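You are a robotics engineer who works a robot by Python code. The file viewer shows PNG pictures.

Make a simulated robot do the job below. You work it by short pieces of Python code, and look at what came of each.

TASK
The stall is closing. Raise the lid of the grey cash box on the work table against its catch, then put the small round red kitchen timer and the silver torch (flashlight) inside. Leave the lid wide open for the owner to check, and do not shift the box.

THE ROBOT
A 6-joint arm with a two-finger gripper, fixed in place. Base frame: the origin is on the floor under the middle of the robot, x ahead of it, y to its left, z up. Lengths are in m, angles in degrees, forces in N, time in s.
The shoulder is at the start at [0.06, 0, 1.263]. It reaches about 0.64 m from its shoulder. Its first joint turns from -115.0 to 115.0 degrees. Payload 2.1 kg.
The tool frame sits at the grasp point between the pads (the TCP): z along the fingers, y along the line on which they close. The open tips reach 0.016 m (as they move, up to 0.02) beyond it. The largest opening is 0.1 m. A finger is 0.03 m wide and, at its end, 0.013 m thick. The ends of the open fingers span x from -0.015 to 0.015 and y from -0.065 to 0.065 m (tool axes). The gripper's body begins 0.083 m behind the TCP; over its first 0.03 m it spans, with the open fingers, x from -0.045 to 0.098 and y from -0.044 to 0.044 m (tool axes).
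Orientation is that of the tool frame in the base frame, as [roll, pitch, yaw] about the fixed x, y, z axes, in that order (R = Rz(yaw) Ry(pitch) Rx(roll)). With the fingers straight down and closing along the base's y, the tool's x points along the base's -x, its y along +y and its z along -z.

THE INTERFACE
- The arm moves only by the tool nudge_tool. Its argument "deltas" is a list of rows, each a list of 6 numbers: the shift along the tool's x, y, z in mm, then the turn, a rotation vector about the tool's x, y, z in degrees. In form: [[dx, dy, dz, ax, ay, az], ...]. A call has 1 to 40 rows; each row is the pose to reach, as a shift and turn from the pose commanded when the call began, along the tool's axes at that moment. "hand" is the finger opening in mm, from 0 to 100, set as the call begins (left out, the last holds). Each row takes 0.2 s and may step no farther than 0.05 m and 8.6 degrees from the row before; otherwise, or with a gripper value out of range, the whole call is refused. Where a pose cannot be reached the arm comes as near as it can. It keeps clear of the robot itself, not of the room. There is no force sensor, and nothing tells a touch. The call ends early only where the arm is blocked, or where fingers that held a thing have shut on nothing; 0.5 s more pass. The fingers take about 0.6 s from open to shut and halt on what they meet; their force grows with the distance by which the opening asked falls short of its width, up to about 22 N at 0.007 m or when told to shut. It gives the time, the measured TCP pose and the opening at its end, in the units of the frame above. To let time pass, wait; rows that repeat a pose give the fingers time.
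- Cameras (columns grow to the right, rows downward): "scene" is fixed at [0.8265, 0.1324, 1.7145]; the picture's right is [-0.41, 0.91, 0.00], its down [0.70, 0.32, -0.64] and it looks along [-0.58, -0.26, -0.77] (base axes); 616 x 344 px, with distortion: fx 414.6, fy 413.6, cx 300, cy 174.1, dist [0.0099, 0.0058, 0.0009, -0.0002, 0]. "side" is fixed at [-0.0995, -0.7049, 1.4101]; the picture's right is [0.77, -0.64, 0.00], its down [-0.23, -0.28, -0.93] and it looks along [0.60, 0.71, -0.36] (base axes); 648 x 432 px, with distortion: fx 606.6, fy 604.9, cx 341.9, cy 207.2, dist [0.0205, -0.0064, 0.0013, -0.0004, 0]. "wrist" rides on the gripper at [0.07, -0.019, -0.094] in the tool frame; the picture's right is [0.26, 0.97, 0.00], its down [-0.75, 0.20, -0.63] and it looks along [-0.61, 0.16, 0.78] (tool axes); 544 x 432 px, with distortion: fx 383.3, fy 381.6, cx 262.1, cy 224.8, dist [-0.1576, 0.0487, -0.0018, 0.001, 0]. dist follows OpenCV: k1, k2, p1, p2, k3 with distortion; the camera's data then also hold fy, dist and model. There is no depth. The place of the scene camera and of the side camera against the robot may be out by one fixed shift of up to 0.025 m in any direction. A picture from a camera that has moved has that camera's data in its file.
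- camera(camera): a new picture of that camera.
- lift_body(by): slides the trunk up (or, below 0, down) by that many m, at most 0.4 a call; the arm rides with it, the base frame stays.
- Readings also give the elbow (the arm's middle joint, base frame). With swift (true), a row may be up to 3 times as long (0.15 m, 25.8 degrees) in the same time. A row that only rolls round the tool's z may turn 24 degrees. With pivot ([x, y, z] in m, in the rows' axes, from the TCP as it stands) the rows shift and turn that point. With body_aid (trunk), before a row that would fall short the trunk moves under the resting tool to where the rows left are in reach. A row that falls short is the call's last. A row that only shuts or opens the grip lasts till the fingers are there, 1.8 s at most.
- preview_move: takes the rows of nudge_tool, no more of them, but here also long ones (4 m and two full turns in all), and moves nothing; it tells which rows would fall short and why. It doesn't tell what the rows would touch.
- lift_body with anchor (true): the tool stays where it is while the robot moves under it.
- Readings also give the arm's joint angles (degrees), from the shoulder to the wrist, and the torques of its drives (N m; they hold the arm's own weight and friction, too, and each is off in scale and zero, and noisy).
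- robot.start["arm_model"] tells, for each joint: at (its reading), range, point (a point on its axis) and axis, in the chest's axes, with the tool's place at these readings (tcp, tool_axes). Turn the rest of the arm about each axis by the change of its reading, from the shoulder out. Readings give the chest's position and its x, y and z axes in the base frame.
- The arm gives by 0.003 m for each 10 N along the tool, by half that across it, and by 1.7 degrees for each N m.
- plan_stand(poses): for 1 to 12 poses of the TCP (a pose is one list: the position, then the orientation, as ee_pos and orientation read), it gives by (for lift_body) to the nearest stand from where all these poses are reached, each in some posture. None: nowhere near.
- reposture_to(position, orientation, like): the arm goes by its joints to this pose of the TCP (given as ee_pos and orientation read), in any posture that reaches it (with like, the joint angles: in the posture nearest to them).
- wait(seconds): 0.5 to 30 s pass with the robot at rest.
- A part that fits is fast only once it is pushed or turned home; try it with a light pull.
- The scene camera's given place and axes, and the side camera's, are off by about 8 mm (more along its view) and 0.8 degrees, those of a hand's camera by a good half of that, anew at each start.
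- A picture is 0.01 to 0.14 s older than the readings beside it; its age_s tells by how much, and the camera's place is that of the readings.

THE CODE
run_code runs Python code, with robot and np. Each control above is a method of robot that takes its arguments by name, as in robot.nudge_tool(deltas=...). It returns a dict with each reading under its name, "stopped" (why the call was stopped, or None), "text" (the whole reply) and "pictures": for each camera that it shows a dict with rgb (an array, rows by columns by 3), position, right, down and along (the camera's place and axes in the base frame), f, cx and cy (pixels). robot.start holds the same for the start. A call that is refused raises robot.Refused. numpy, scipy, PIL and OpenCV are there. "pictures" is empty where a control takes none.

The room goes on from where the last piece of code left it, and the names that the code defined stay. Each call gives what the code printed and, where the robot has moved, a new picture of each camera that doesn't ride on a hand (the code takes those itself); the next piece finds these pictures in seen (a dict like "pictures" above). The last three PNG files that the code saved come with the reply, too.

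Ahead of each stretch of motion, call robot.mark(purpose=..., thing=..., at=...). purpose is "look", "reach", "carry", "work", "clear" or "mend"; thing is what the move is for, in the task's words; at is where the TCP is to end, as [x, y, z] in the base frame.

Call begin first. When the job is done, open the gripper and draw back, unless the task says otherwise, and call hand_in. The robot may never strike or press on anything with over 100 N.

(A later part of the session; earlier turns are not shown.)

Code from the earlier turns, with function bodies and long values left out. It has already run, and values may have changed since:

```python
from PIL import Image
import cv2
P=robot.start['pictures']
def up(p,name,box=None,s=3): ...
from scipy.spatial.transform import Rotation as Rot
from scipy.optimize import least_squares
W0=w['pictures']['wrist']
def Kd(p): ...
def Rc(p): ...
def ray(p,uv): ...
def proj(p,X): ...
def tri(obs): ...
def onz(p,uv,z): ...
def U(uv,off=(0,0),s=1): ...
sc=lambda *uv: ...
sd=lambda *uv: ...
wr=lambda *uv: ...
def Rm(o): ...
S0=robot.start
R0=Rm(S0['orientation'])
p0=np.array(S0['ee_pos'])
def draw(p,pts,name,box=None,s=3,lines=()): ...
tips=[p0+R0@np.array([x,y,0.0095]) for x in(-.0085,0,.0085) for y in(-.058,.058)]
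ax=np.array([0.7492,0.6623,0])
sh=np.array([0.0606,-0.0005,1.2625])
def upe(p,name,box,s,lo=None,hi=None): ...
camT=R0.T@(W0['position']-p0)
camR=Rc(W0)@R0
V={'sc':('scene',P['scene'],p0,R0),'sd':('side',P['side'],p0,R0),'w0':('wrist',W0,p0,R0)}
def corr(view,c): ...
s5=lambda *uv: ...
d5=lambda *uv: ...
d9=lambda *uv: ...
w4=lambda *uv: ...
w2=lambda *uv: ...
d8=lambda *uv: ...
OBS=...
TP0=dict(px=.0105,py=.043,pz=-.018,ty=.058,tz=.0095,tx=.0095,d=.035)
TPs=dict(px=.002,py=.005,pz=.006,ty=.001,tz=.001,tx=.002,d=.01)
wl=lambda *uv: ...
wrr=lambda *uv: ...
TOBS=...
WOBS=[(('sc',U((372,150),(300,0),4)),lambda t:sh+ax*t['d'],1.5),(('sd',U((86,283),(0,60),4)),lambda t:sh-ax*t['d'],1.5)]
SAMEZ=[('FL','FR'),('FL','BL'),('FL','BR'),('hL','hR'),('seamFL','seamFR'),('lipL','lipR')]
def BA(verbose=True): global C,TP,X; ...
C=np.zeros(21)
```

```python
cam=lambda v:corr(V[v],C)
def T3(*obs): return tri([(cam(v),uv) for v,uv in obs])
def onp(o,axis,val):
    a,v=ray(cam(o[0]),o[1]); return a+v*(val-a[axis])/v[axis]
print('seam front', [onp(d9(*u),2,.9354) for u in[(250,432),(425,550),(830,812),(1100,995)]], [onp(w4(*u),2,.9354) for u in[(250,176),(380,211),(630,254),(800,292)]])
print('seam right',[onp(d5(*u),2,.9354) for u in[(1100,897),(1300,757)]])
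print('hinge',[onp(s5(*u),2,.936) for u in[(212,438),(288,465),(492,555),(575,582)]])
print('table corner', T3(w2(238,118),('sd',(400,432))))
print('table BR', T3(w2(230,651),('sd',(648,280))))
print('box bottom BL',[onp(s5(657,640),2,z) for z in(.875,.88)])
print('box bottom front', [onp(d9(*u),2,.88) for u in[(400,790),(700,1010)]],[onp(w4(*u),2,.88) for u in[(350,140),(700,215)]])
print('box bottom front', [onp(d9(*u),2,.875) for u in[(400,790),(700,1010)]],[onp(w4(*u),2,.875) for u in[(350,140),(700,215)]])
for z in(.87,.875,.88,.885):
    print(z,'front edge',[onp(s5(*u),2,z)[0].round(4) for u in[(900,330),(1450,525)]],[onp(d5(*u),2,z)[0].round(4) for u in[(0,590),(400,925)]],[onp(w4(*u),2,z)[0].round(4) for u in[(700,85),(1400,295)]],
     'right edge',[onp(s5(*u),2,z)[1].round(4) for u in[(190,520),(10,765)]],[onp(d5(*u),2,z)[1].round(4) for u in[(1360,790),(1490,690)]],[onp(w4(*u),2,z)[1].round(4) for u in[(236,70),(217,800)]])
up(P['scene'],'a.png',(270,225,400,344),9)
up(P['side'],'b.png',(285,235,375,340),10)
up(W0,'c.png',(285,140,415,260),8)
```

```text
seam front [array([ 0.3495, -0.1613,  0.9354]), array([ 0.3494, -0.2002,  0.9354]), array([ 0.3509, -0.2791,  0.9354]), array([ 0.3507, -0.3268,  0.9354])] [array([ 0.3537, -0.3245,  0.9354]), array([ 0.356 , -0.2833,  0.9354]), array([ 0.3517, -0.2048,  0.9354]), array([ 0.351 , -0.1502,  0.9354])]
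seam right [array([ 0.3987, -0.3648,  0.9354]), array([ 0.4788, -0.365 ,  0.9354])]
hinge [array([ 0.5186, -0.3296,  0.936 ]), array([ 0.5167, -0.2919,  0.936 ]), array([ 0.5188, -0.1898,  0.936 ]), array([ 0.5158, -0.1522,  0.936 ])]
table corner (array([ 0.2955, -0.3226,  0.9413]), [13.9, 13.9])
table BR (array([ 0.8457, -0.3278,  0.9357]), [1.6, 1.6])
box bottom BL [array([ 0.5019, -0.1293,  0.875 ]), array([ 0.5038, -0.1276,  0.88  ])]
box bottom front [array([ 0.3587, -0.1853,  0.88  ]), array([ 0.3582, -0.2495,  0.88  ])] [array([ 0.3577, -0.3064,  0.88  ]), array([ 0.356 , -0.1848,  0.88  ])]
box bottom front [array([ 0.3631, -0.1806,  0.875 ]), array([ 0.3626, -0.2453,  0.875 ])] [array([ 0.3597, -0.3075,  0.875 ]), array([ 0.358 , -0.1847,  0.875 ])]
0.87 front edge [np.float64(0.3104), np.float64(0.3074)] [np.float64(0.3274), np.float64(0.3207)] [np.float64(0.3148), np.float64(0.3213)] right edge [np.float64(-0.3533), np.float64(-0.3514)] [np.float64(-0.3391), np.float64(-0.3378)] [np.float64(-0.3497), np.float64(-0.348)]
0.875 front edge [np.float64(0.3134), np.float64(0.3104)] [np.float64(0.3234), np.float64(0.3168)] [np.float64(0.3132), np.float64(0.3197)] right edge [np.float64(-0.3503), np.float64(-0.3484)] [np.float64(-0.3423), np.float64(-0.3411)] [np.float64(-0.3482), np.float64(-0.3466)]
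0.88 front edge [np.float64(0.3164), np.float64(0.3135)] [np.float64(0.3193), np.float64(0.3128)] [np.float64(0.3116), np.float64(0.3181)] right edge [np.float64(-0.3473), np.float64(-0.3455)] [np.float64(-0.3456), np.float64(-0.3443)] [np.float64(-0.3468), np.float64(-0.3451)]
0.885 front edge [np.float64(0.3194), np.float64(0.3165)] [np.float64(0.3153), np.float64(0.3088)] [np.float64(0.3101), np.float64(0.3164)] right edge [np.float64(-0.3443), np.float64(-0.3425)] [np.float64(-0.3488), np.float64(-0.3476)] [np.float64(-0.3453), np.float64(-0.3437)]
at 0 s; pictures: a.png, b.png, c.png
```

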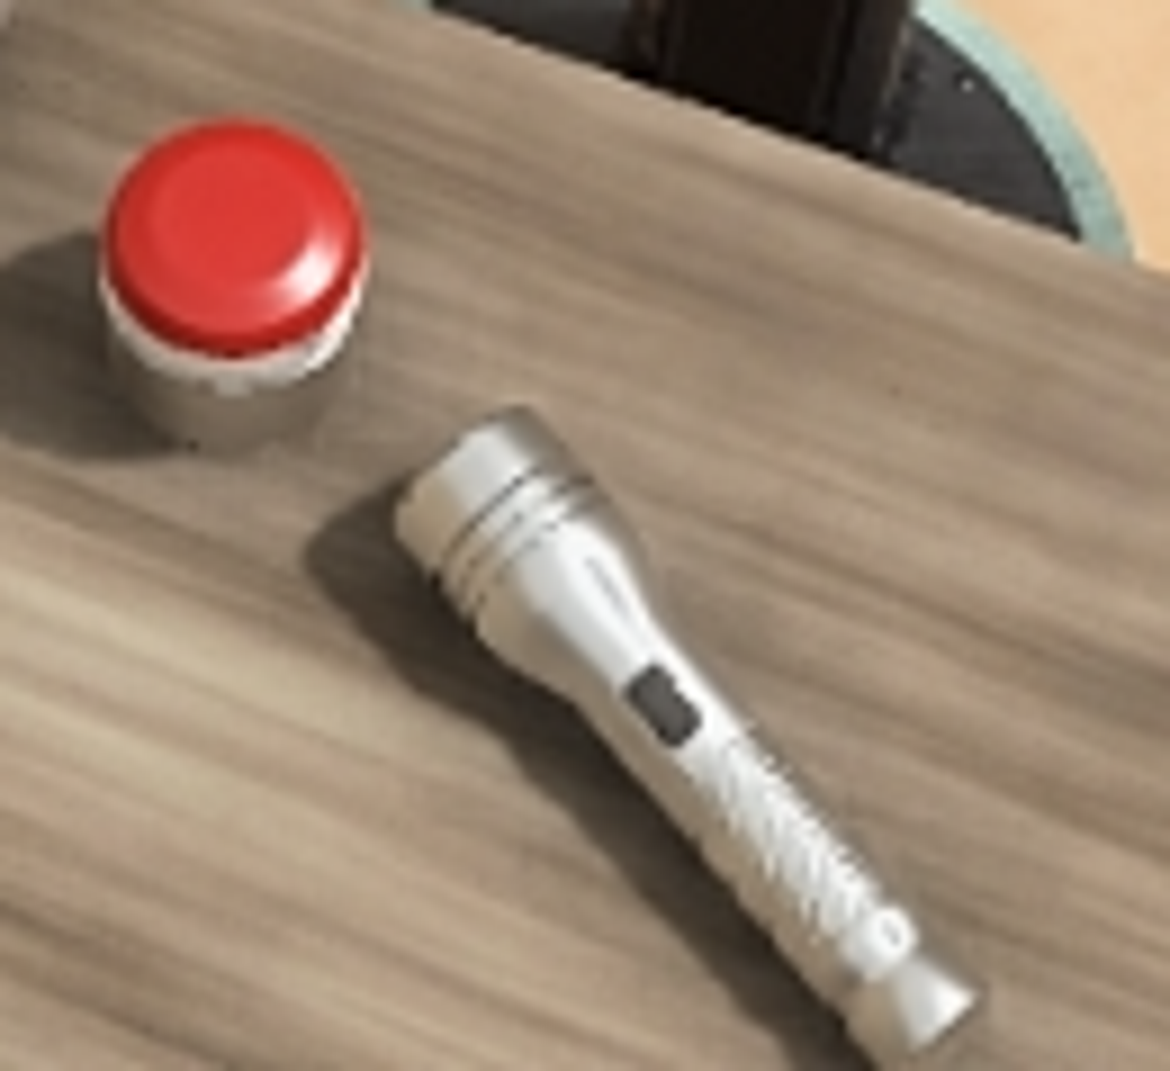

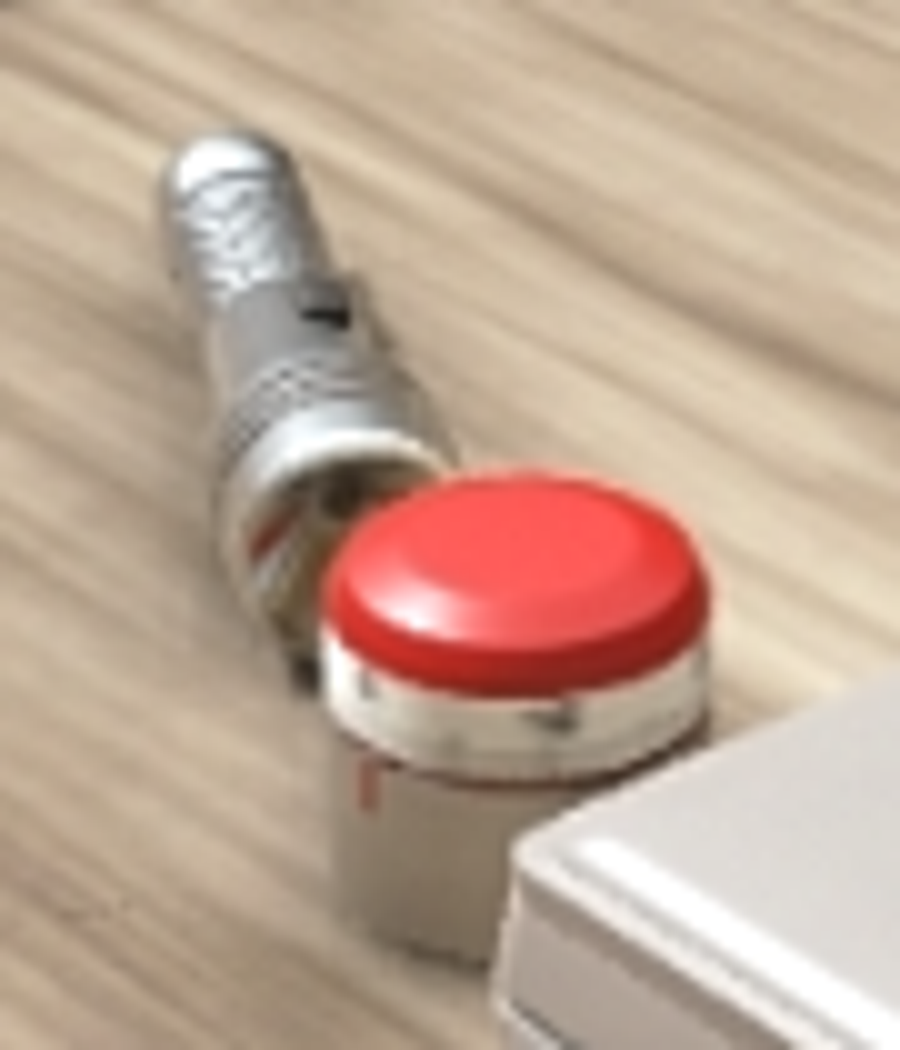

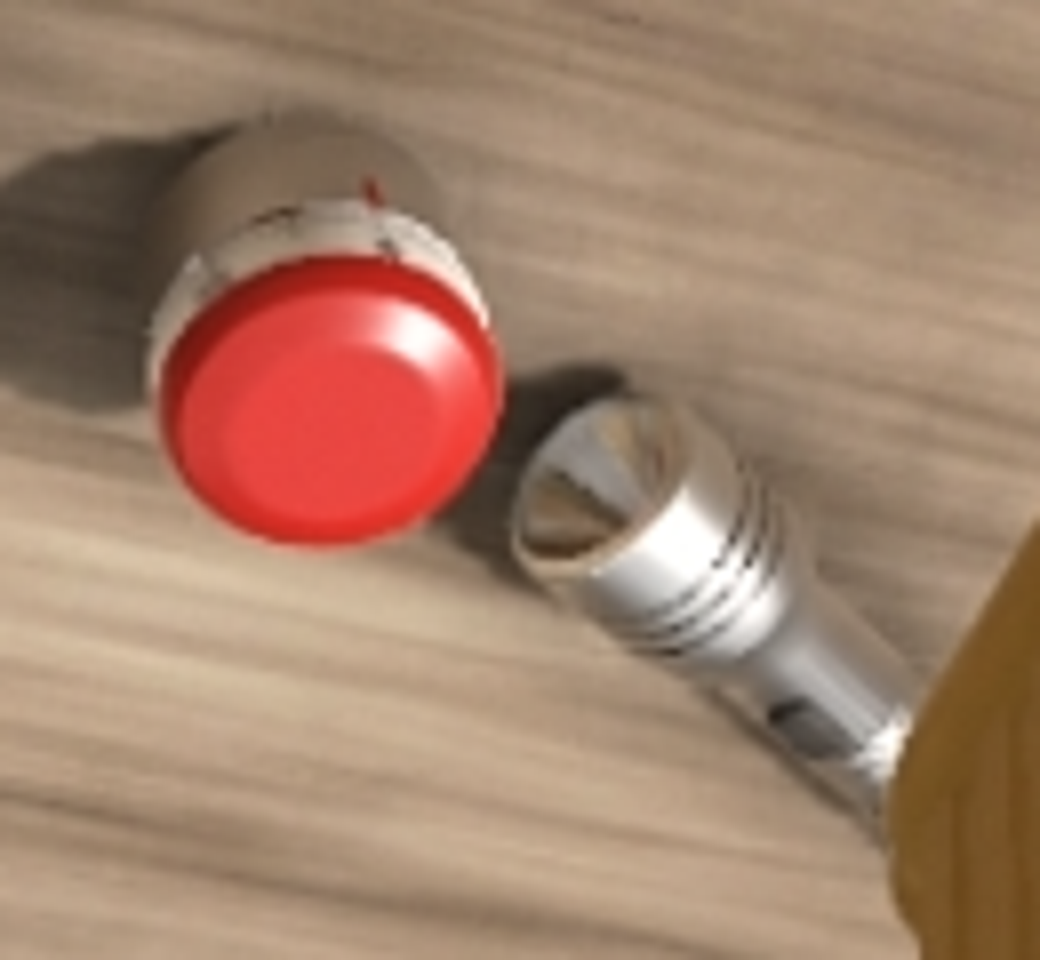

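```python
AM=S0['arm_model']
def FK(q,cz,full=False):
    R=np.eye(3);t=np.zeros(3);pts=[]
    for i in range(7):
        a=np.array(AM['axis'][i]);pt=np.array(AM['point'][i]);pts.append(R@pt+t)
        if i==2: continue
        Ri=Rot.from_rotvec(a/np.linalg.norm(a)*np.radians(q[i]-AM['at'][i])).as_matrix()
        t=t+R@(pt-Ri@pt);R=R@Ri
    off=np.array([0.0006,-0.0004,cz])
    p=R@np.array(AM['tcp'])+t+off; Rt=R@np.array(AM['tool_axes']).T
    return (p,Rt,np.array(pts)+off) if full else (p,Rt)
idx=[0,1,3,4,5,6]; rng=np.array(AM['range'])[idx]
def IK(p,R,cz,q0):
    def f(x):
        q=np.zeros(7);q[idx]=x;a,b=FK(q,cz)
        return np.r_[(a-p)*1000,Rot.from_matrix(b@R.T).as_rotvec()*200]
    lo=rng[:,0].copy(); lo[2]=17
    s=least_squares(f,np.clip(np.array(q0)[idx],lo+.5,rng[:,1]-.5),bounds=(lo,rng[:,1]))
    q=np.zeros(7);q[idx]=s.x;return q,np.linalg.norm(s.fun)
def Rt(pitch,yaw=0):
    # fingers point ahead, pitch deg below level; tool x to the left; then yawed about base z
    t=np.radians(pitch); z=np.array([np.cos(t),0,-np.sin(t)]); x=np.array([0,1.,0])
    return Rot.from_euler('z',yaw,degrees=True).as_matrix()@np.c_[x,np.cross(z,x),z]
# finger model (y,z in tool) for opening g
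PIV=np.array([.0315,-.074]); RT=.007
def finger(g):
    c=np.array([.0578,.0095])-PIV; L=np.linalg.norm(c); a0=np.arctan2(c[0],c[1]); a=np.arcsin((g/2+RT+.0005-PIV[0])/L)
    d=a-a0; M=np.array([[np.cos(d),np.sin(d)],[-np.sin(d),np.cos(d)]])
    cc=M@c+PIV; pr=M@(np.array([.0432,-.0205])-PIV)+PIV
    return cc,pr,a
def fpts(g):
    cc,pr,a=finger(g); th=np.linspace(-np.pi/2,np.pi/2,25)+a
    cap=cc+RT*np.c_[np.sin(th),np.cos(th)]
    return np.vstack([np.linspace(PIV-[.006,0],pr+[.004,0],30),np.linspace(pr,cap[0],40),cap,np.linspace(cap[-1],PIV+[.008,0],40)])
H=np.array([.517,.936])
def lid2w(un,phi):
    f=np.radians(phi); un=np.array(un); return H+un[...,:1]*np.array([-np.cos(f),np.sin(f)])+un[...,1:]*np.array([np.sin(f),np.cos(f)])
RECT=[(.162,.1665,0,.029),(.1665,.1755,.003,.011),(.004,.1665,.022,.029)]
def ax2(pitch):
    t=np.radians(pitch); return np.array([np.sin(t),np.cos(t)]),np.array([np.cos(t),-np.sin(t)])
def tcp_from_low(c,pitch,g):
    y,z=ax2(pitch); cc,_,_=finger(g); return c+cc[0]*y-cc[1]*z
def fing_w(tcp,pitch,g):
    y,z=ax2(pitch); F=fpts(g); return [tcp+s*F[:,:1]*y+F[:,1:]*z for s in(-1,1)]
def clear(Pw,phi):
    f=np.radians(phi); d=Pw-H; u=d@[-np.cos(f),np.sin(f)]; n=d@[np.sin(f),np.cos(f)]
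    return min(np.min(np.maximum(np.maximum(a-u,u-b),np.maximum(c-n,n-e))) for a,b,c,e in RECT)
def free(tcp,pitch,g,phi):
    Pw=np.vstack(fing_w(tcp,pitch,g)); ph=np.arange(phi-15,phi+20,.1); ok=np.array([clear(Pw,a)>0 for a in ph])
    e=np.flatnonzero(np.diff(np.r_[0,ok,0])); return [(round(ph[a],1),round(ph[b-1],1)) for a,b in zip(e[::2],e[1::2])]
print([ (g,finger(g)) for g in(0,.044,.1)])
G=.044
KEY=np.array([[0,.175,-.004,8],[6,.175,-.004,16],[14,.174,-.005,35],[22,.170,-.007,50],[30,.162,-.011,60],[40,.153,-.013,66],[52,.150,-.010,66],[65,.150,-.006,64],[78,.149,-.002,58],[88,.146,.001,49],[98,.143,.002,39]])
import matplotlib; matplotlib.use('Agg'); import matplotlib.pyplot as plt
```

```text
[(0, (array([0.0075, 0.0102]), array([ 0.0118, -0.0229]), np.float64(-0.27770372107705354))), (0.044, (array([0.0295, 0.0135]), array([ 0.0253, -0.0196]), np.float64(-0.022847660300533697))), (0.1, (array([0.0575, 0.0096]), array([ 0.043 , -0.0205]), np.float64(0.30154279538943146)))]
Traceback (most recent call last):
  File "code8", line 55, in <module>
    import matplotlib; matplotlib.use('Agg'); import matplotlib.pyplot as plt
    ^^^^^^^^^^^^^^^^^
ModuleNotFoundError: No module named 'matplotlib'
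at 0 s; pictures: none, as the robot has not moved
```

```python
def plot2d(items,name):
    im=np.full((1100,1500,3),255,np.uint8); T=lambda P:np.int32(np.c_[(np.atleast_2d(P)[:,0]-.24)*3600,(1.19-np.atleast_2d(P)[:,1])*3600])
    cv2.polylines(im,[T(np.array([[.3505,.936],[.3505,.8815],[.513,.8815],[.513,.936]]))],False,(0,0,0),2)
    for i,(tcp,pitch,g,phi) in enumerate(items):
        col=[(200,0,0),(0,140,0),(0,0,220)][i%3]
        for F in fing_w(tcp,pitch,g): cv2.polylines(im,[T(F)],False,col,1,cv2.LINE_AA)
        for a,b,c,e in RECT: cv2.polylines(im,[T(lid2w([[a,c],[b,c],[b,e],[a,e]],phi))],True,col,1,cv2.LINE_AA)
    Image.fromarray(im).save(name)
YL=-.234
for cz in(1.2,1.22):
    q=np.array([78,100,0,80,-80,85,0.]); items=[]
    for phi,u,n,pit in KEY:
        t=tcp_from_low(lid2w([u,n],phi),pit,G); items.append((t,pit,G,phi))
        q,e=IK(np.array([t[0],YL,t[1]]),Rt(pit),cz,q)
        print(phi,t,[tuple(map(float,a)) for a in free(t,pit,G,phi)],q.round(0),round(e,1))
plot2d(items[::2],'a.png')
```

```text
0.0 [0.3327 0.9631] [(-15.0, -12.2), (-8.9, -7.3), (-0.0, 7.3), (7.5, 7.6), (9.6, 12.1), (19.4, 19.9)] [ 77.  83.   0. 100. 103.  83. -93.] 0.0
6.0 [0.3377 0.9824] [(-9.0, -6.3), (-2.9, -1.3), (6.0, 12.5), (25.6, 25.9)] [ 74.  70.   0. 111. 106.  74. -91.] 0.0
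14.0 [0.3528 1.0052] [(-1.0, 1.0), (13.9, 19.2)] [ 64.  49.   0. 118. 106.  50. -75.] 0.0
22.0 [0.3707 1.0225] [(7.0, 7.4), (22.0, 25.6)] [ 54.  39.   0. 111.  84.  32. -39.] 0.0
30.0 [0.39   1.0339] [(29.9, 31.7)] [47. 39.  0. 98. 47. 30.  5.] 0.0
40.0 [0.4129 1.0487] [(40.1, 41.8)] [42. 42.  0. 83. 25. 39. 31.] 0.0
52.0 [0.4382 1.0724] [(51.9, 56.6)] [39. 45.  0. 70. 20. 47. 39.] 0.0
65.0 [0.4688 1.0945] [(65.0, 71.1)] [37. 50.  0. 55. 19. 55. 45.] 0.0
78.0 [0.5019 1.1084] [(77.9, 89.6), (96.7, 97.9)] [36. 55.  0. 45. 22. 55. 46.] 0.0
88.0 [0.5263 1.1115] [(86.3, 107.9)] [36. 54.  0. 51. 33. 44. 36.] 0.0
98.0 [0.5469 1.1088] [(92.8, 117.9)] [37. 55.  0. 59. 55. 34. 15.] 0.0
0.0 [0.3327 0.9631] [(-15.0, -12.2), (-8.9, -7.3), (-0.0, 7.3), (7.5, 7.6), (9.6, 12.1), (19.4, 19.9)] [ 77.  88.   0.  94. 103.  83. -93.] 0.0
6.0 [0.3377 0.9824] [(-9.0, -6.3), (-2.9, -1.3), (6.0, 12.5), (25.6, 25.9)] [ 74.  76.   0. 106. 106.  75. -92.] 0.0
14.0 [0.3528 1.0052] [(-1.0, 1.0), (13.9, 19.2)] [ 64.  54.   0. 116. 109.  51. -78.] 0.0
22.0 [0.3707 1.0225] [(7.0, 7.4), (22.0, 25.6)] [ 54.  43.   0. 110.  90.  31. -46.] 0.0
30.0 [0.39   1.0339] [(29.9, 31.7)] [47. 42.  0. 98. 52. 28. -1.] 0.0
40.0 [0.4129 1.0487] [(40.1, 41.8)] [42. 45.  0. 84. 27. 36. 28.] 0.0
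52.0 [0.4382 1.0724] [(51.9, 56.6)] [39. 47.  0. 72. 22. 44. 37.] 0.0
65.0 [0.4688 1.0945] [(65.0, 71.1)] [37. 52.  0. 58. 20. 51. 43.] 0.0
78.0 [0.5019 1.1084] [(77.9, 89.6), (96.7, 97.9)] [36. 56.  0. 49. 24. 51. 43.] 0.0
88.0 [0.5263 1.1115] [(86.3, 107.9)] [36. 56.  0. 54. 36. 41. 32.] 0.0
98.0 [0.5469 1.1088] [(92.8, 117.9)] [37. 57.  0. 60. 60. 32. 10.] 0.0
at 0 s; pictures: a.png
```

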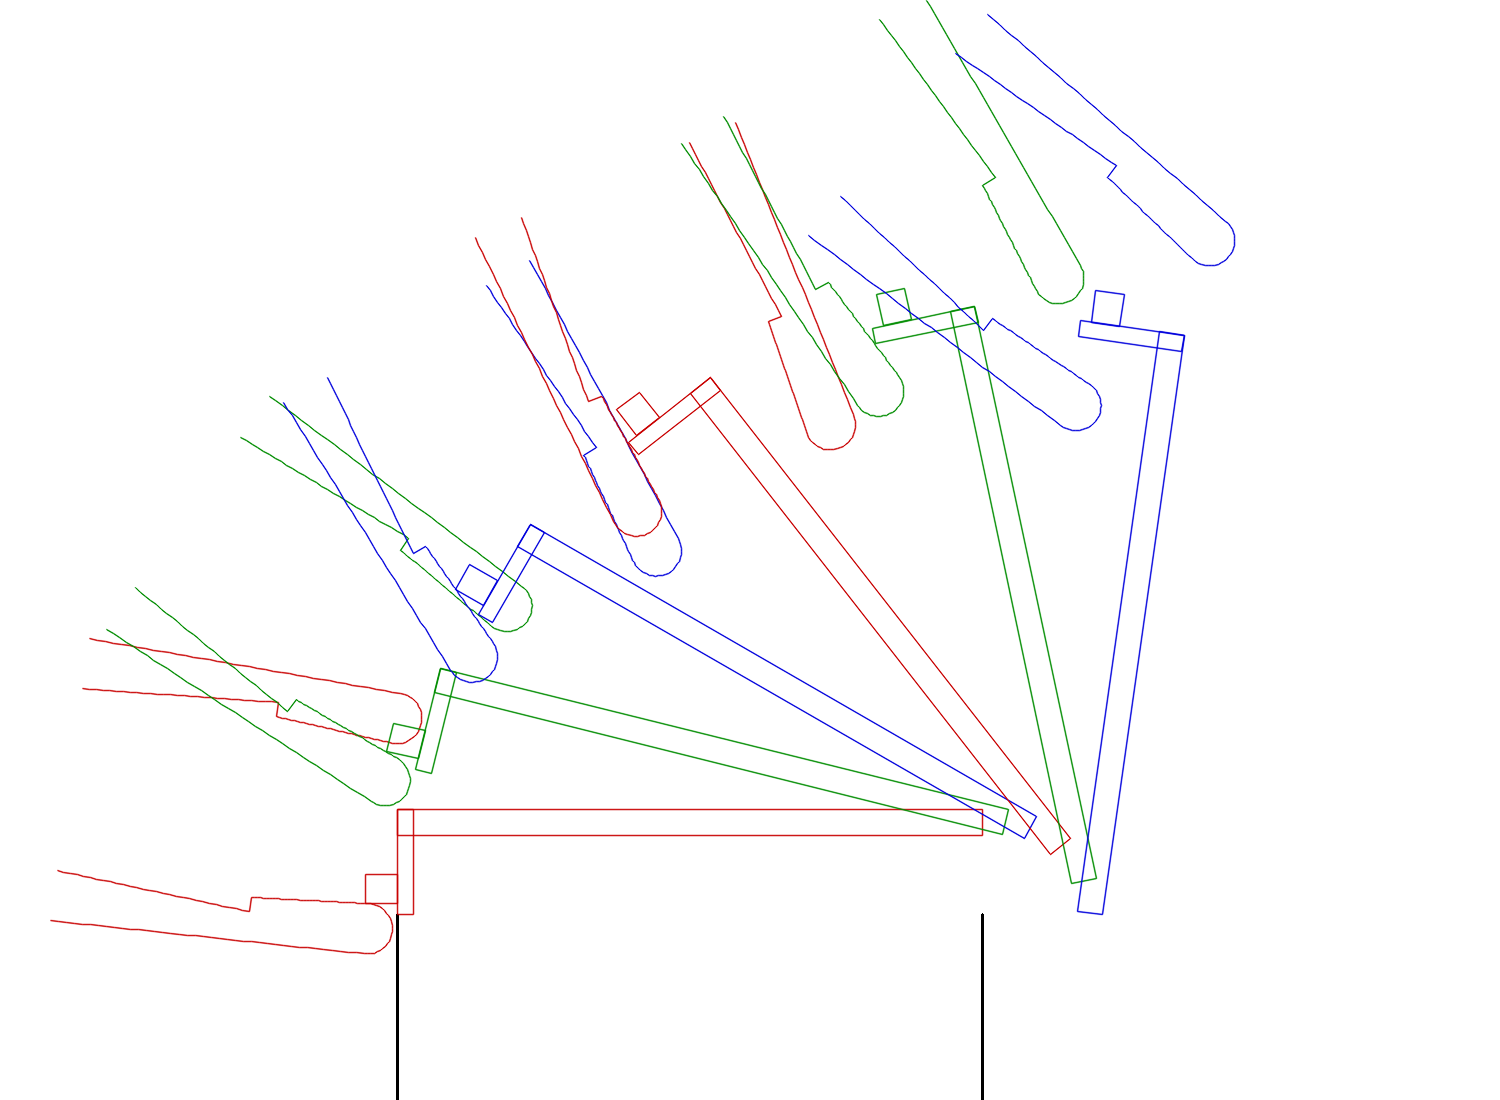

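```python
ZT=.8815
s9=lambda *uv:('sc',U(uv,(270,225),9)); d10=lambda *uv:('sd',U(uv,(285,235),10)); w8=lambda *uv:('w0',U(uv,(285,140),8))
print('head',T3(s9(458,468),w8(605,487)))
print('tail',T3(s9(935,1035),d10(226,190)))
print('switch',T3(s9(662,705),d10(325,298),w8(810,730)))
print('head edges',onp(s9(393,520),2,.903),onp(s9(527,407),2,.903))
print('barrel edges',onp(s9(680,840),2,.898),onp(s9(775,760),2,.898), 'neck',onp(s9(615,660),2,.9))
print('timer edges',onp(s9(100,260),2,.925),onp(s9(370,260),2,.925),onp(d10(320,640),2,.925),onp(d10(712,640),2,.925))
from scipy.spatial.transform import Slerp
from scipy.interpolate import PchipInterpolator
CMD=[p0.copy(),R0.copy()]
def rows_of(poses,base=None):
    p,R=base or CMD
    return [list(map(float,np.r_[R.T@(a-p)*1000,np.degrees(Rot.from_matrix(R.T@b).as_rotvec())])) for a,b in poses]
def chk(poses,cz,q,base=None,every=1):
    pp,pR=base or CMD
    for i,(a,b) in enumerate(poses):
        q2,e=IK(a,b,cz,q)
        if i%every==0 or e>.5 or i==len(poses)-1: print(i,a.round(3),'step',round(np.linalg.norm(a-pp)*1000),round(np.degrees(Rot.from_matrix(pR.T@b).magnitude()),1),q2[idx].round(0),round(e,1))
        q=q2;pp,pR=a,b
    return q
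def ease(n,a=.25,b=.25):
    t=np.linspace(0,1,1001); v=np.minimum(1,np.minimum(t/a+.1,(1-t)/b+.1)); s=np.cumsum(v); s=(s-s[0])/(s[-1]-s[0]); return np.interp(np.arange(1,n+1)/n,t,s)
def bez(Ps,s):
    Ps=[np.array(a,float) for a in Ps]
    while len(Ps)>1: Ps=[a+(b-a)*s for a,b in zip(Ps,Ps[1:])]
    return Ps[0]
def slerp(A,B,s): return Slerp([0,1],Rot.from_matrix([A,B]))(np.clip(s,0,1)).as_matrix()
G=.054
t=tcp_from_low(lid2w([.175+.028,-.004-.004],0),8,G); pre=np.array([t[0],YL,t[1]]); print(pre)
ps=p0-[0,0,.06]
path=[(bez([ps,[.27,-.23,1.12],[.275,YL,.98],pre],s),slerp(R0,Rt(8),s)) for s in ease(20)]
chk(path,1.2025,S0['joint angles'],[ps,R0])
print(robot.preview_move(deltas=rows_of(path))['text'])
```

```text
head (array([0.4469, 0.0338, 0.9109]), [1.4, 1.4])
tail (array([0.5223, 0.1717, 0.9017]), [0.8, 0.8])
switch (array([0.4862, 0.0956, 0.9198]), [0.4, 1.2, 1.2])
head edges [0.462  0.0225 0.903 ] [0.4232 0.0407 0.903 ]
barrel edges [0.5039 0.1078 0.898 ] [0.4786 0.1212 0.898 ] neck [0.4719 0.0808 0.9   ]
timer edges [ 0.4388 -0.0622  0.925 ] [ 0.4134 -0.0039  0.925 ] [ 0.4047 -0.0103  0.925 ] [ 0.452  -0.0509  0.925 ]
[ 0.3054 -0.234   0.964 ]
0 [ 0.22  -0.182  1.233] step 5 1.5 [ 50.   3.  86.   1.  91. -49.] 0.0
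1 [ 0.224 -0.185  1.224] step 10 2.9 [ 52.   4.  87.   3.  89. -49.] 0.0
2 [ 0.229 -0.19   1.211] step 15 4.4 [ 54.   6.  89.   7.  86. -49.] 0.0
3 [ 0.236 -0.197  1.192] step 20 5.8 [ 58.   8.  92.  11.  82. -50.] 0.0
4 [ 0.243 -0.203  1.17 ] step 24 7.1 [ 61.  12.  95.  17.  77. -52.] 0.0
5 [ 0.249 -0.209  1.148] step 24 7.2 [ 65.  16.  98.  23.  72. -55.] 0.0
6 [ 0.255 -0.215  1.125] step 24 7.2 [ 68.  20. 101.  30.  68. -58.] 0.0
7 [ 0.261 -0.219  1.104] step 23 7.2 [ 71.  25. 103.  36.  65. -63.] 0.0
8 [ 0.265 -0.223  1.083] step 22 7.2 [ 74.  30. 105.  44.  63. -67.] 0.0
9 [ 0.27  -0.226  1.063] step 21 7.2 [ 76.  36. 106.  51.  61. -73.] 0.0
10 [ 0.274 -0.228  1.044] step 19 7.2 [ 78.  42. 107.  58.  61. -78.] 0.0
11 [ 0.278 -0.23   1.026] step 18 7.2 [ 80.  49. 107.  65.  62. -82.] 0.0
12 [ 0.282 -0.232  1.011] step 16 7.2 [ 82.  55. 106.  71.  64. -86.] 0.0
13 [ 0.286 -0.233  0.997] step 15 7.2 [ 83.  61. 105.  77.  67. -90.] 0.0
14 [ 0.291 -0.233  0.985] step 13 7.2 [ 84.  68. 104.  82.  70. -92.] 0.0
15 [ 0.295 -0.234  0.976] step 10 7.0 [ 84.  73. 103.  87.  74. -93.] 0.0
16 [ 0.299 -0.234  0.97 ] step 7 5.8 [ 84.  78. 102.  91.  77. -94.] 0.0
17 [ 0.302 -0.234  0.966] step 5 4.3 [ 84.  81. 101.  94.  80. -94.] 0.0
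18 [ 0.304 -0.234  0.965] step 3 2.9 [ 84.  82. 101.  96.  82. -94.] 0.0
19 [ 0.305 -0.234  0.964] step 1 1.4 [ 83.  83. 101.  97.  83. -94.] 0.0
every row is in reach
at 0 s; pictures: scene, side
```

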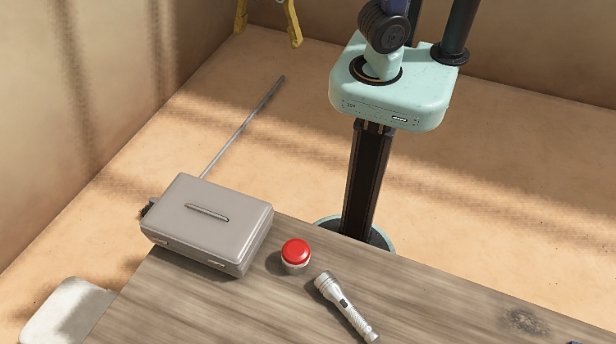

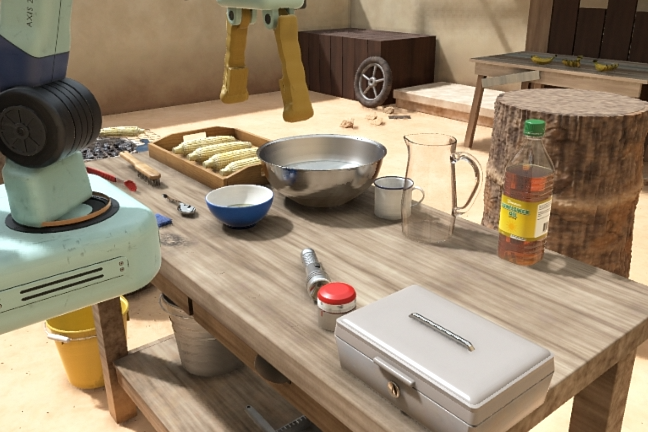

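```python
def go(poses,hand=None,**k):
    global last
    kw=dict(deltas=rows_of(poses),**k)
    if hand is not None: kw['hand']=float(hand)
    last=robot.nudge_tool(**kw)
    CMD[0],CMD[1]=np.array(poses[-1][0]),np.array(poses[-1][1])
    print(last['text']); print('stopped',last['stopped'],'err mm',((np.array(last['ee_pos'])-CMD[0])*1000).round(1),'deg',np.degrees(Rot.from_matrix(Rm(last['orientation'])@CMD[1].T).as_rotvec()).round(2))
    return last
def snap(n,cams=('wrist','side','scene')):
    for c in cams:
        r=robot.camera(camera=c); V[{'wrist':'w','side':'sd','scene':'sc'}[c]+str(n)]=(c,r['pictures'][c],np.array(last['ee_pos']),Rm(last['orientation']))
robot.mark(purpose='reach',thing='lid of the grey cash box',at=[0.333,YL,0.966])
r=robot.lift_body(by=-0.06); print(r['text'])
CMD[0]=np.array(r['ee_pos']);CMD[1]=Rm(r['orientation'])
go(path,hand=54)
snap(1)
up(V['w1'][1],'a.png',None,2)
```

```text
t: 1.3
ee_pos: [0.2165, -0.1787, 1.2378]
orientation: [-180.0, 0.0, 179.9]
gripper_width: 0.0999
joint angles: [48.5, 2.1, 0.0, 85.7, 0.0, 92.1, -48.5]
joint torques: [0.09, -4.02, -0.06, -2.59, -0.08, -0.09, -0.05]
elbow: [0.0838, -0.0295, 1.4196]
trunk travel left (down, up): [-0.838, 0.152]
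chest position: [0.0007, 0.0006, 1.2032]
chest axes: [[1.0, 0.0001, 0.0], [-0.0001, 1.0, -0.0001], [0.0, 0.0001, 1.0]]
t: 5.8
ee_pos: [0.3075, -0.2354, 0.9641]
orientation: [97.8, 0.1, 90.0]
gripper_width: 0.0538
joint angles: [82.9, 83.8, 0.0, 100.2, 97.6, 82.7, -94.0]
joint torques: [0.65, -6.3, 0.03, -0.86, -0.24, 1.26, -0.04]
elbow: [0.0869, -0.2209, 1.1986]
joints allow a turn about the tool's z of: [260.0, -70.0]
trunk travel left (down, up): [-0.838, 0.152]
chest position: [0.0007, 0.0005, 1.2032]
chest axes: [[1.0, 0.0, 0.0], [0.0, 1.0, 0.0], [0.0, 0.0, 1.0]]
stopped None err mm [ 2.1 -1.4  0.1] deg [-0.1 -0.2  0. ]
at 6 s; pictures: scene, side, a.png
```

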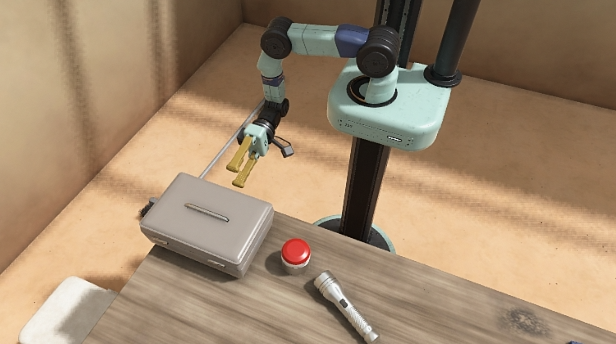

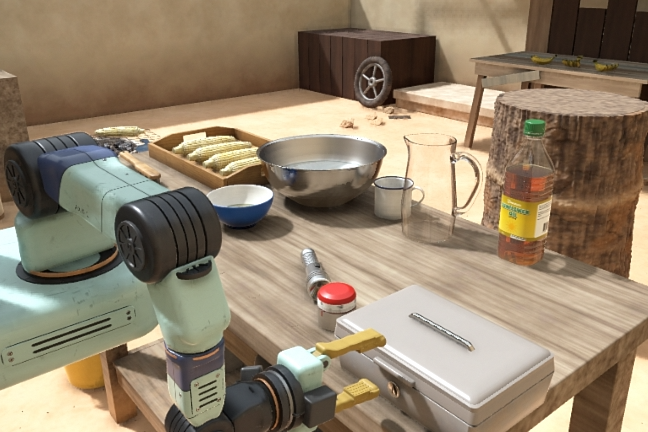

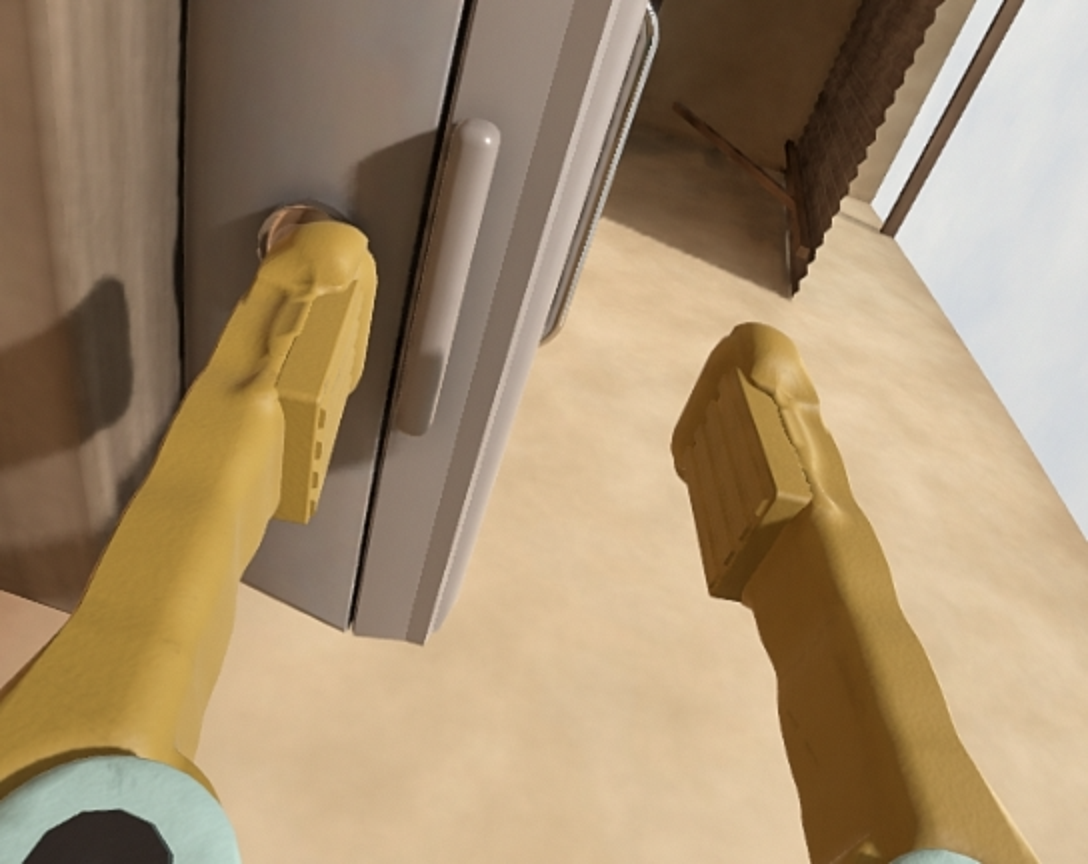

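```python
W1=V['w1'][1]
print(V['w1'][3].T@(W1['position']-V['w1'][2]), CMD[1].T@(W1['position']-CMD[0]))
print(FK(last['joint angles'],1.203)[0])
up(W1,'a.png',(80,40,300,330),4)
up(V['sd1'][1],'b.png',(290,310,430,432),9)
up(V['sc1'][1],'c.png',(200,105,310,205),10)
```

```text
[ 0.0718 -0.0188 -0.0946] [ 0.0704 -0.0189 -0.0925]
[ 0.3078 -0.2349  0.9637]
at 6 s; pictures: a.png, b.png, c.png
```

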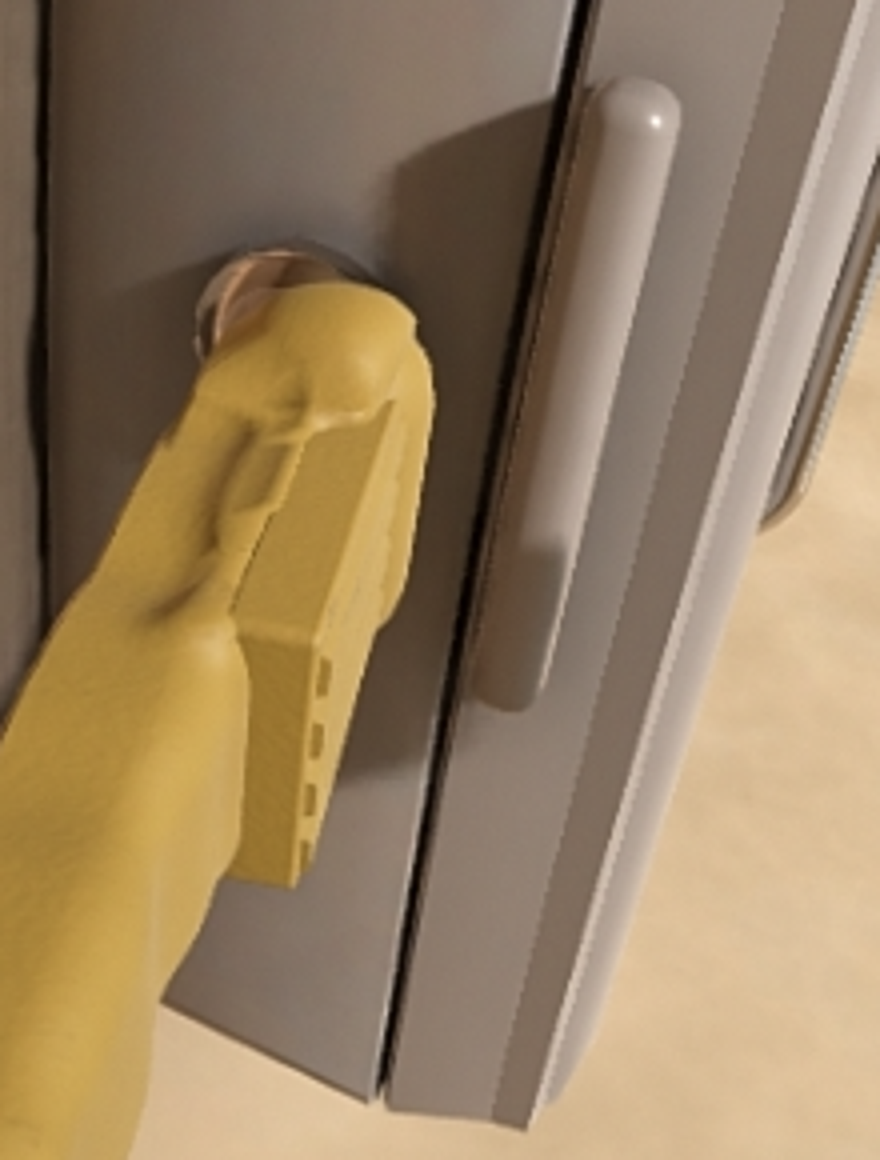

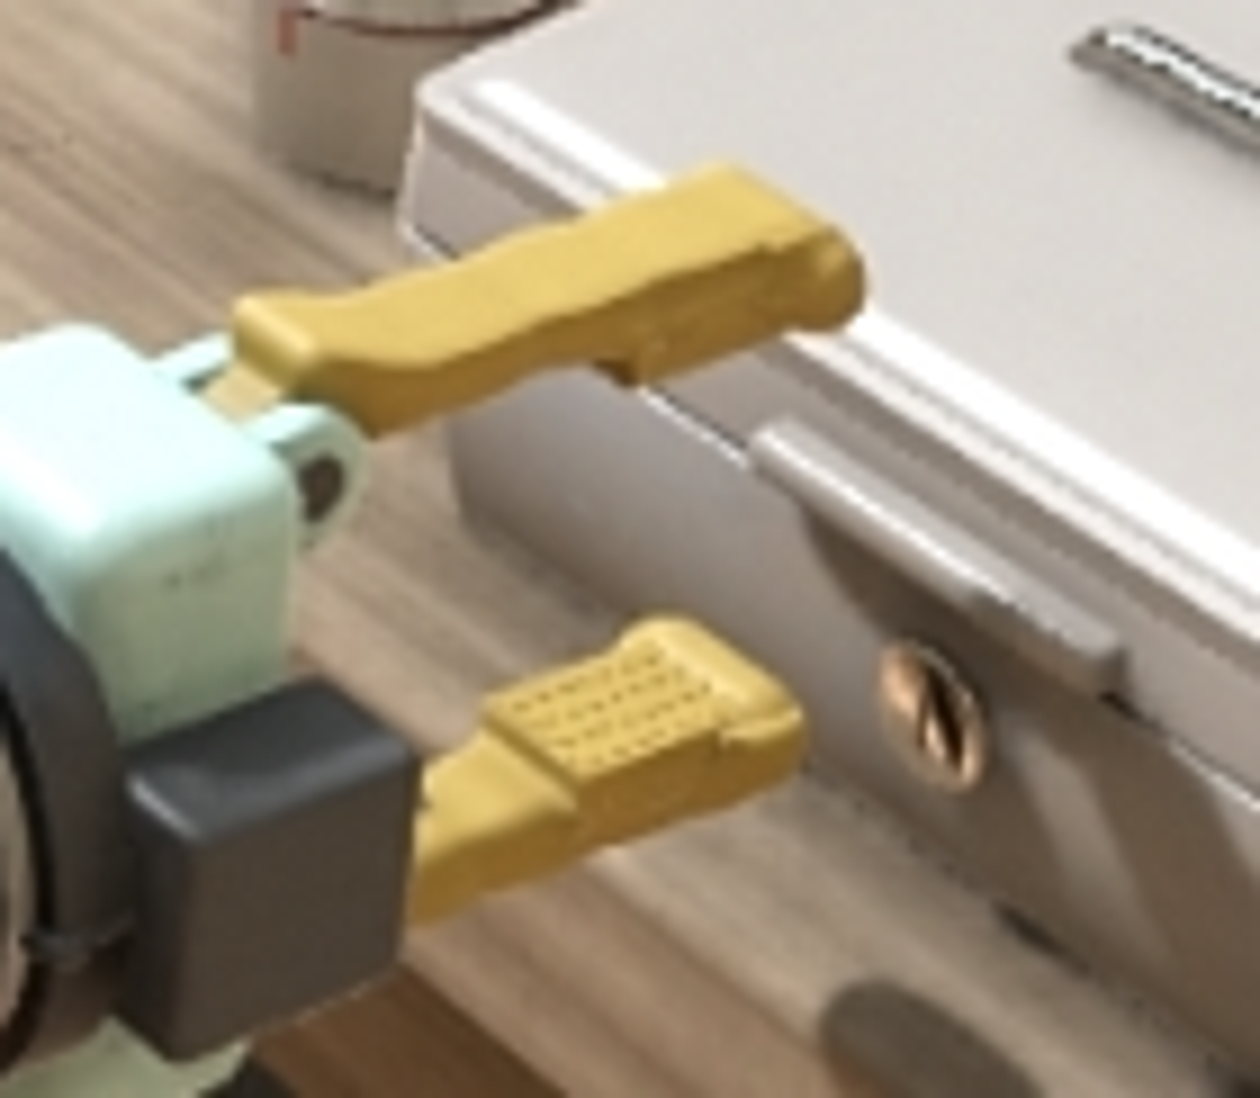

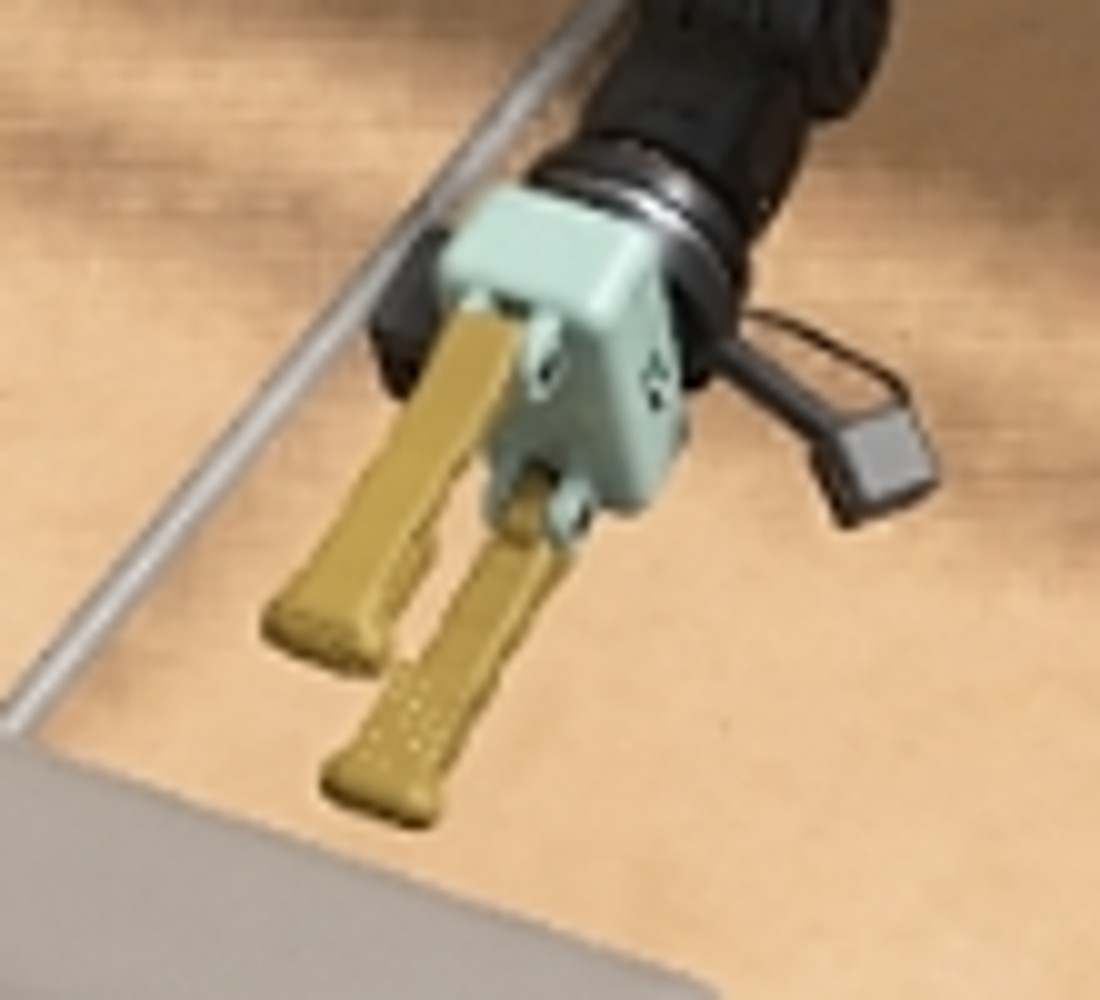

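```python
a4=lambda *uv:('w1',U(uv,(80,40),4)); a2=lambda *uv:('w1',U(uv,(0,0),2)); e9=lambda *uv:('sd1',U(uv,(290,310),9)); c10=lambda *uv:('sc1',U(uv,(200,105),10))
OBS['lipL']=[d9(455,543),w4(610,246),a4(640,118)]
OBS['lipR']=[d9(778,758),w4(410,201),a4(518,686)]
OBS['seamFR'].append(a4(381,1098)); OBS['FR'].append(a4(530,1128))
TP0.update(py2=.029,pz2=-.019,ty2=.0345,tz2=.0135); TPs.update(py2=.004,pz2=.004,ty2=.001,tz2=.001)
TOBS+=[(a4(320,640),lambda t:(t['px'],-t['py2'],t['pz2']),1),(a4(295,888),lambda t:(-t['px'],-t['py2'],t['pz2']),1),
(a2(777,492),lambda t:(t['px'],t['py2'],t['pz2']),1.5),(a2(710,597),lambda t:(-t['px'],t['py2'],t['pz2']),1.5),
(e9(484,712),lambda t:(t['px'],-t['py2'],t['pz2']),.7),(e9(578,778),lambda t:(-t['px'],-t['py2'],t['pz2']),.7),(e9(636,387),lambda t:(-t['px'],t['py2'],t['pz2']),.7),
(e9(822,280),lambda t:(-t['tx'],t['ty2'],t['tz2']),1),(e9(765,738),lambda t:(-t['tx'],-t['ty2'],t['tz2']),1),
(c10(326,632),lambda t:(0,t['ty2'],t['tz2']),.6),(c10(382,785),lambda t:(0,-t['ty2'],t['tz2']),.6)]
BA()
def line_y(obs_list):
    # line along y (with small slope): planes from several views
    def f(x):
        r=[]
        for v,uv in obs_list:
            o,d=ray(cam(v),uv); a=np.array([x[0],-.242,x[1]]); e=np.array([x[2],1,0]); n=np.cross(d,e); r.append((a-o)@n/np.linalg.norm(n)*1000)
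        return r
    s=least_squares(f,[.35,.935,0]); return s.x,s.fun.round(1)
print('seam',line_y([d9(*u) for u in[(250,430),(425,548),(830,812),(1100,993)]]+[w4(*u) for u in[(250,174),(630,253),(800,291)]]+[a4(*u) for u in[(582,5),(520,320),(462,650),(405,965)]]))
print('lip outer edge, w0',[onp(w4(*u),2,X['lipL'][2]) for u in[(420,192),(600,231)]])
```

```text
FL [ 0.3556 -0.1234  0.957 ] [('sc', 0.3), ('sd', 0.6), ('w0', 0.4)]
FR [ 0.3561 -0.3647  0.957 ] [('sc', 0.5), ('sd', 0.1), ('w0', 0.1), ('w1', 0.3)]
BL [ 0.514  -0.1219  0.957 ] [('sc', 0.2), ('sd', 0.4), ('w0', 0.3)]
BR [ 0.5141 -0.3637  0.957 ] [('sc', 0.2), ('sd', 0.1)]
hL [ 0.4353 -0.1883  0.9628] [('sc', 0.1), ('sd', 0.4), ('w0', 0.3)]
hR [ 0.4363 -0.2981  0.9628] [('sc', 0.7), ('sd', 0.4), ('w0', 0.4)]
timer [ 0.4286 -0.0348  0.9425] [('sc', 0.6), ('sd', 0.3), ('w0', 0.1)]
seamFL [ 0.3539 -0.1208  0.9335] [('sc', 0.5), ('sd', 0.4), ('w0', 0.3)]
seamFR [ 0.3551 -0.3667  0.9336] [('sd', 0.2), ('w0', 0.3), ('w1', 0.5)]
botFL [ 0.3587 -0.1296  0.88  ] [('sd', 0.2), ('w0', 0.2)]
lipL [ 0.3489 -0.2115  0.9417] [('sd', 0.5), ('w0', 0.9), ('w1', 1.2)]
lipR [ 0.3485 -0.2755  0.9418] [('sd', 0.4), ('w0', 0.7), ('w1', 1.2)]
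lock [ 0.3499 -0.2438  0.9135] [('sd', 0.0), ('w0', 0.0)]
 tool w0 [-0.3 -0.4] tool w0 [ 0.  -0.2] tool w0 [-0.4  0.5] tool w0 [ 0.  -0.1] tool w0 [-0.4  0.9] tool w0 [-2.5  1.7] tool sd [ 1.1 -0.4] tool sd [-0.  -0.5] tool sd [-0.8  0.3] tool sd [-0.5  0.1] tool sd [-0.1 -0.2] tool w1 [ 0.3 -0.1] tool w1 [0.2 0.2] tool w1 [0.9 0.5] tool w1 [ 1.3 -0.5] tool sd1 [-0.1 -0.9] tool sd1 [0.9 0.4] tool sd1 [-0.3  0.3] tool sd1 [0.4 0.9] tool sd1 [0.1 0.5] tool sc1 [0.2 0.3] tool sc1 [0.2 0.6] world sc [ 0.5 -0.4] world sd [0.6 0.8]
 [-0.0081  0.013  -0.0007  0.0019  0.0006 -0.0019  0.0043 -0.0091 -0.0147
 -0.001   0.0006 -0.0021 -0.0018  0.0019 -0.0031 -0.0014  0.0025  0.0054
  0.0082  0.0069 -0.0025] {'px': np.float64(0.01059430520513286), 'py': np.float64(0.04352916646197988), 'pz': np.float64(-0.02115501017329412), 'ty': np.float64(0.05833558647111226), 'tz': np.float64(0.009945272737375247), 'tx': np.float64(0.010830304974690105), 'd': np.float64(0.04287281545920703), 'py2': np.float64(0.02911702041718102), 'pz2': np.float64(-0.02061156197326896), 'ty2': np.float64(0.03463248922486995), 'tz2': np.float64(0.012888526601056731)}
sd pt0 [0.0011 0.001  0.0007]
seam (array([ 0.3531,  0.9338, -0.0099]), array([ 0.5,  0.9,  0.6,  0.9, -0.9, -0.6, -0.5, -0. , -0.1, -0.6, -0.4]))
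lip outer edge, w0 [array([ 0.3455, -0.2722,  0.9417]), array([ 0.3451, -0.2164,  0.9417])]
at 6 s; pictures: none, as the robot has not moved
```

```python
print('hinge',[onp(s5(*u),2,.934) for u in[(212,440),(288,467),(492,557),(575,584)]])
H=np.array([.519,.934]); ZT=.879
RECT=[(.162,.166,0,.029),(.166,.174,.0037,.0117),(.004,.166,.022,.029)]
CMD[0]=np.array(last['ee_pos']); YL=-.236
t=tcp_from_low(np.array([.353-.007-.0007,.929]),8,G); hook=np.array([t[0],YL,t[1]]); print(hook)
a=CMD[0].copy()
go([(a+(hook-a)*s,Rt(8)) for s in(.25,.55,.8,.95,1)])
snap(2)
up(V['w2'][1],'a.png',(80,0,340,300),4)
up(V['sd2'][1],'b.png',(310,310,450,432),9)
```

```text
hinge [array([ 0.5231, -0.3311,  0.934 ]), array([ 0.5212, -0.2932,  0.934 ]), array([ 0.5234, -0.1906,  0.934 ]), array([ 0.5205, -0.1528,  0.934 ])]
[ 0.3367 -0.236   0.965 ]
t: 7.1
ee_pos: [0.3366, -0.2343, 0.9633]
orientation: [97.8, 0.1, 90.1]
gripper_width: 0.0538
joint angles: [76.1, 83.8, 0.0, 98.5, 104.1, 82.7, -92.3]
joint torques: [0.09, -6.64, -0.05, -0.82, -0.07, 1.32, -0.04]
elbow: [0.1132, -0.2138, 1.1974]
joints allow a turn about the tool's z of: [260.0, -80.0]
trunk travel left (down, up): [-0.838, 0.152]
chest position: [0.0007, 0.0005, 1.2032]
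chest axes: [[1.0, 0.0, 0.0], [0.0, 1.0, 0.0], [0.0, 0.0, 1.0]]
stopped None err mm [-0.1  1.7 -1.7] deg [-0.1 -0.2  0.1]
at 7 s; pictures: scene, side, a.png, b.png
```

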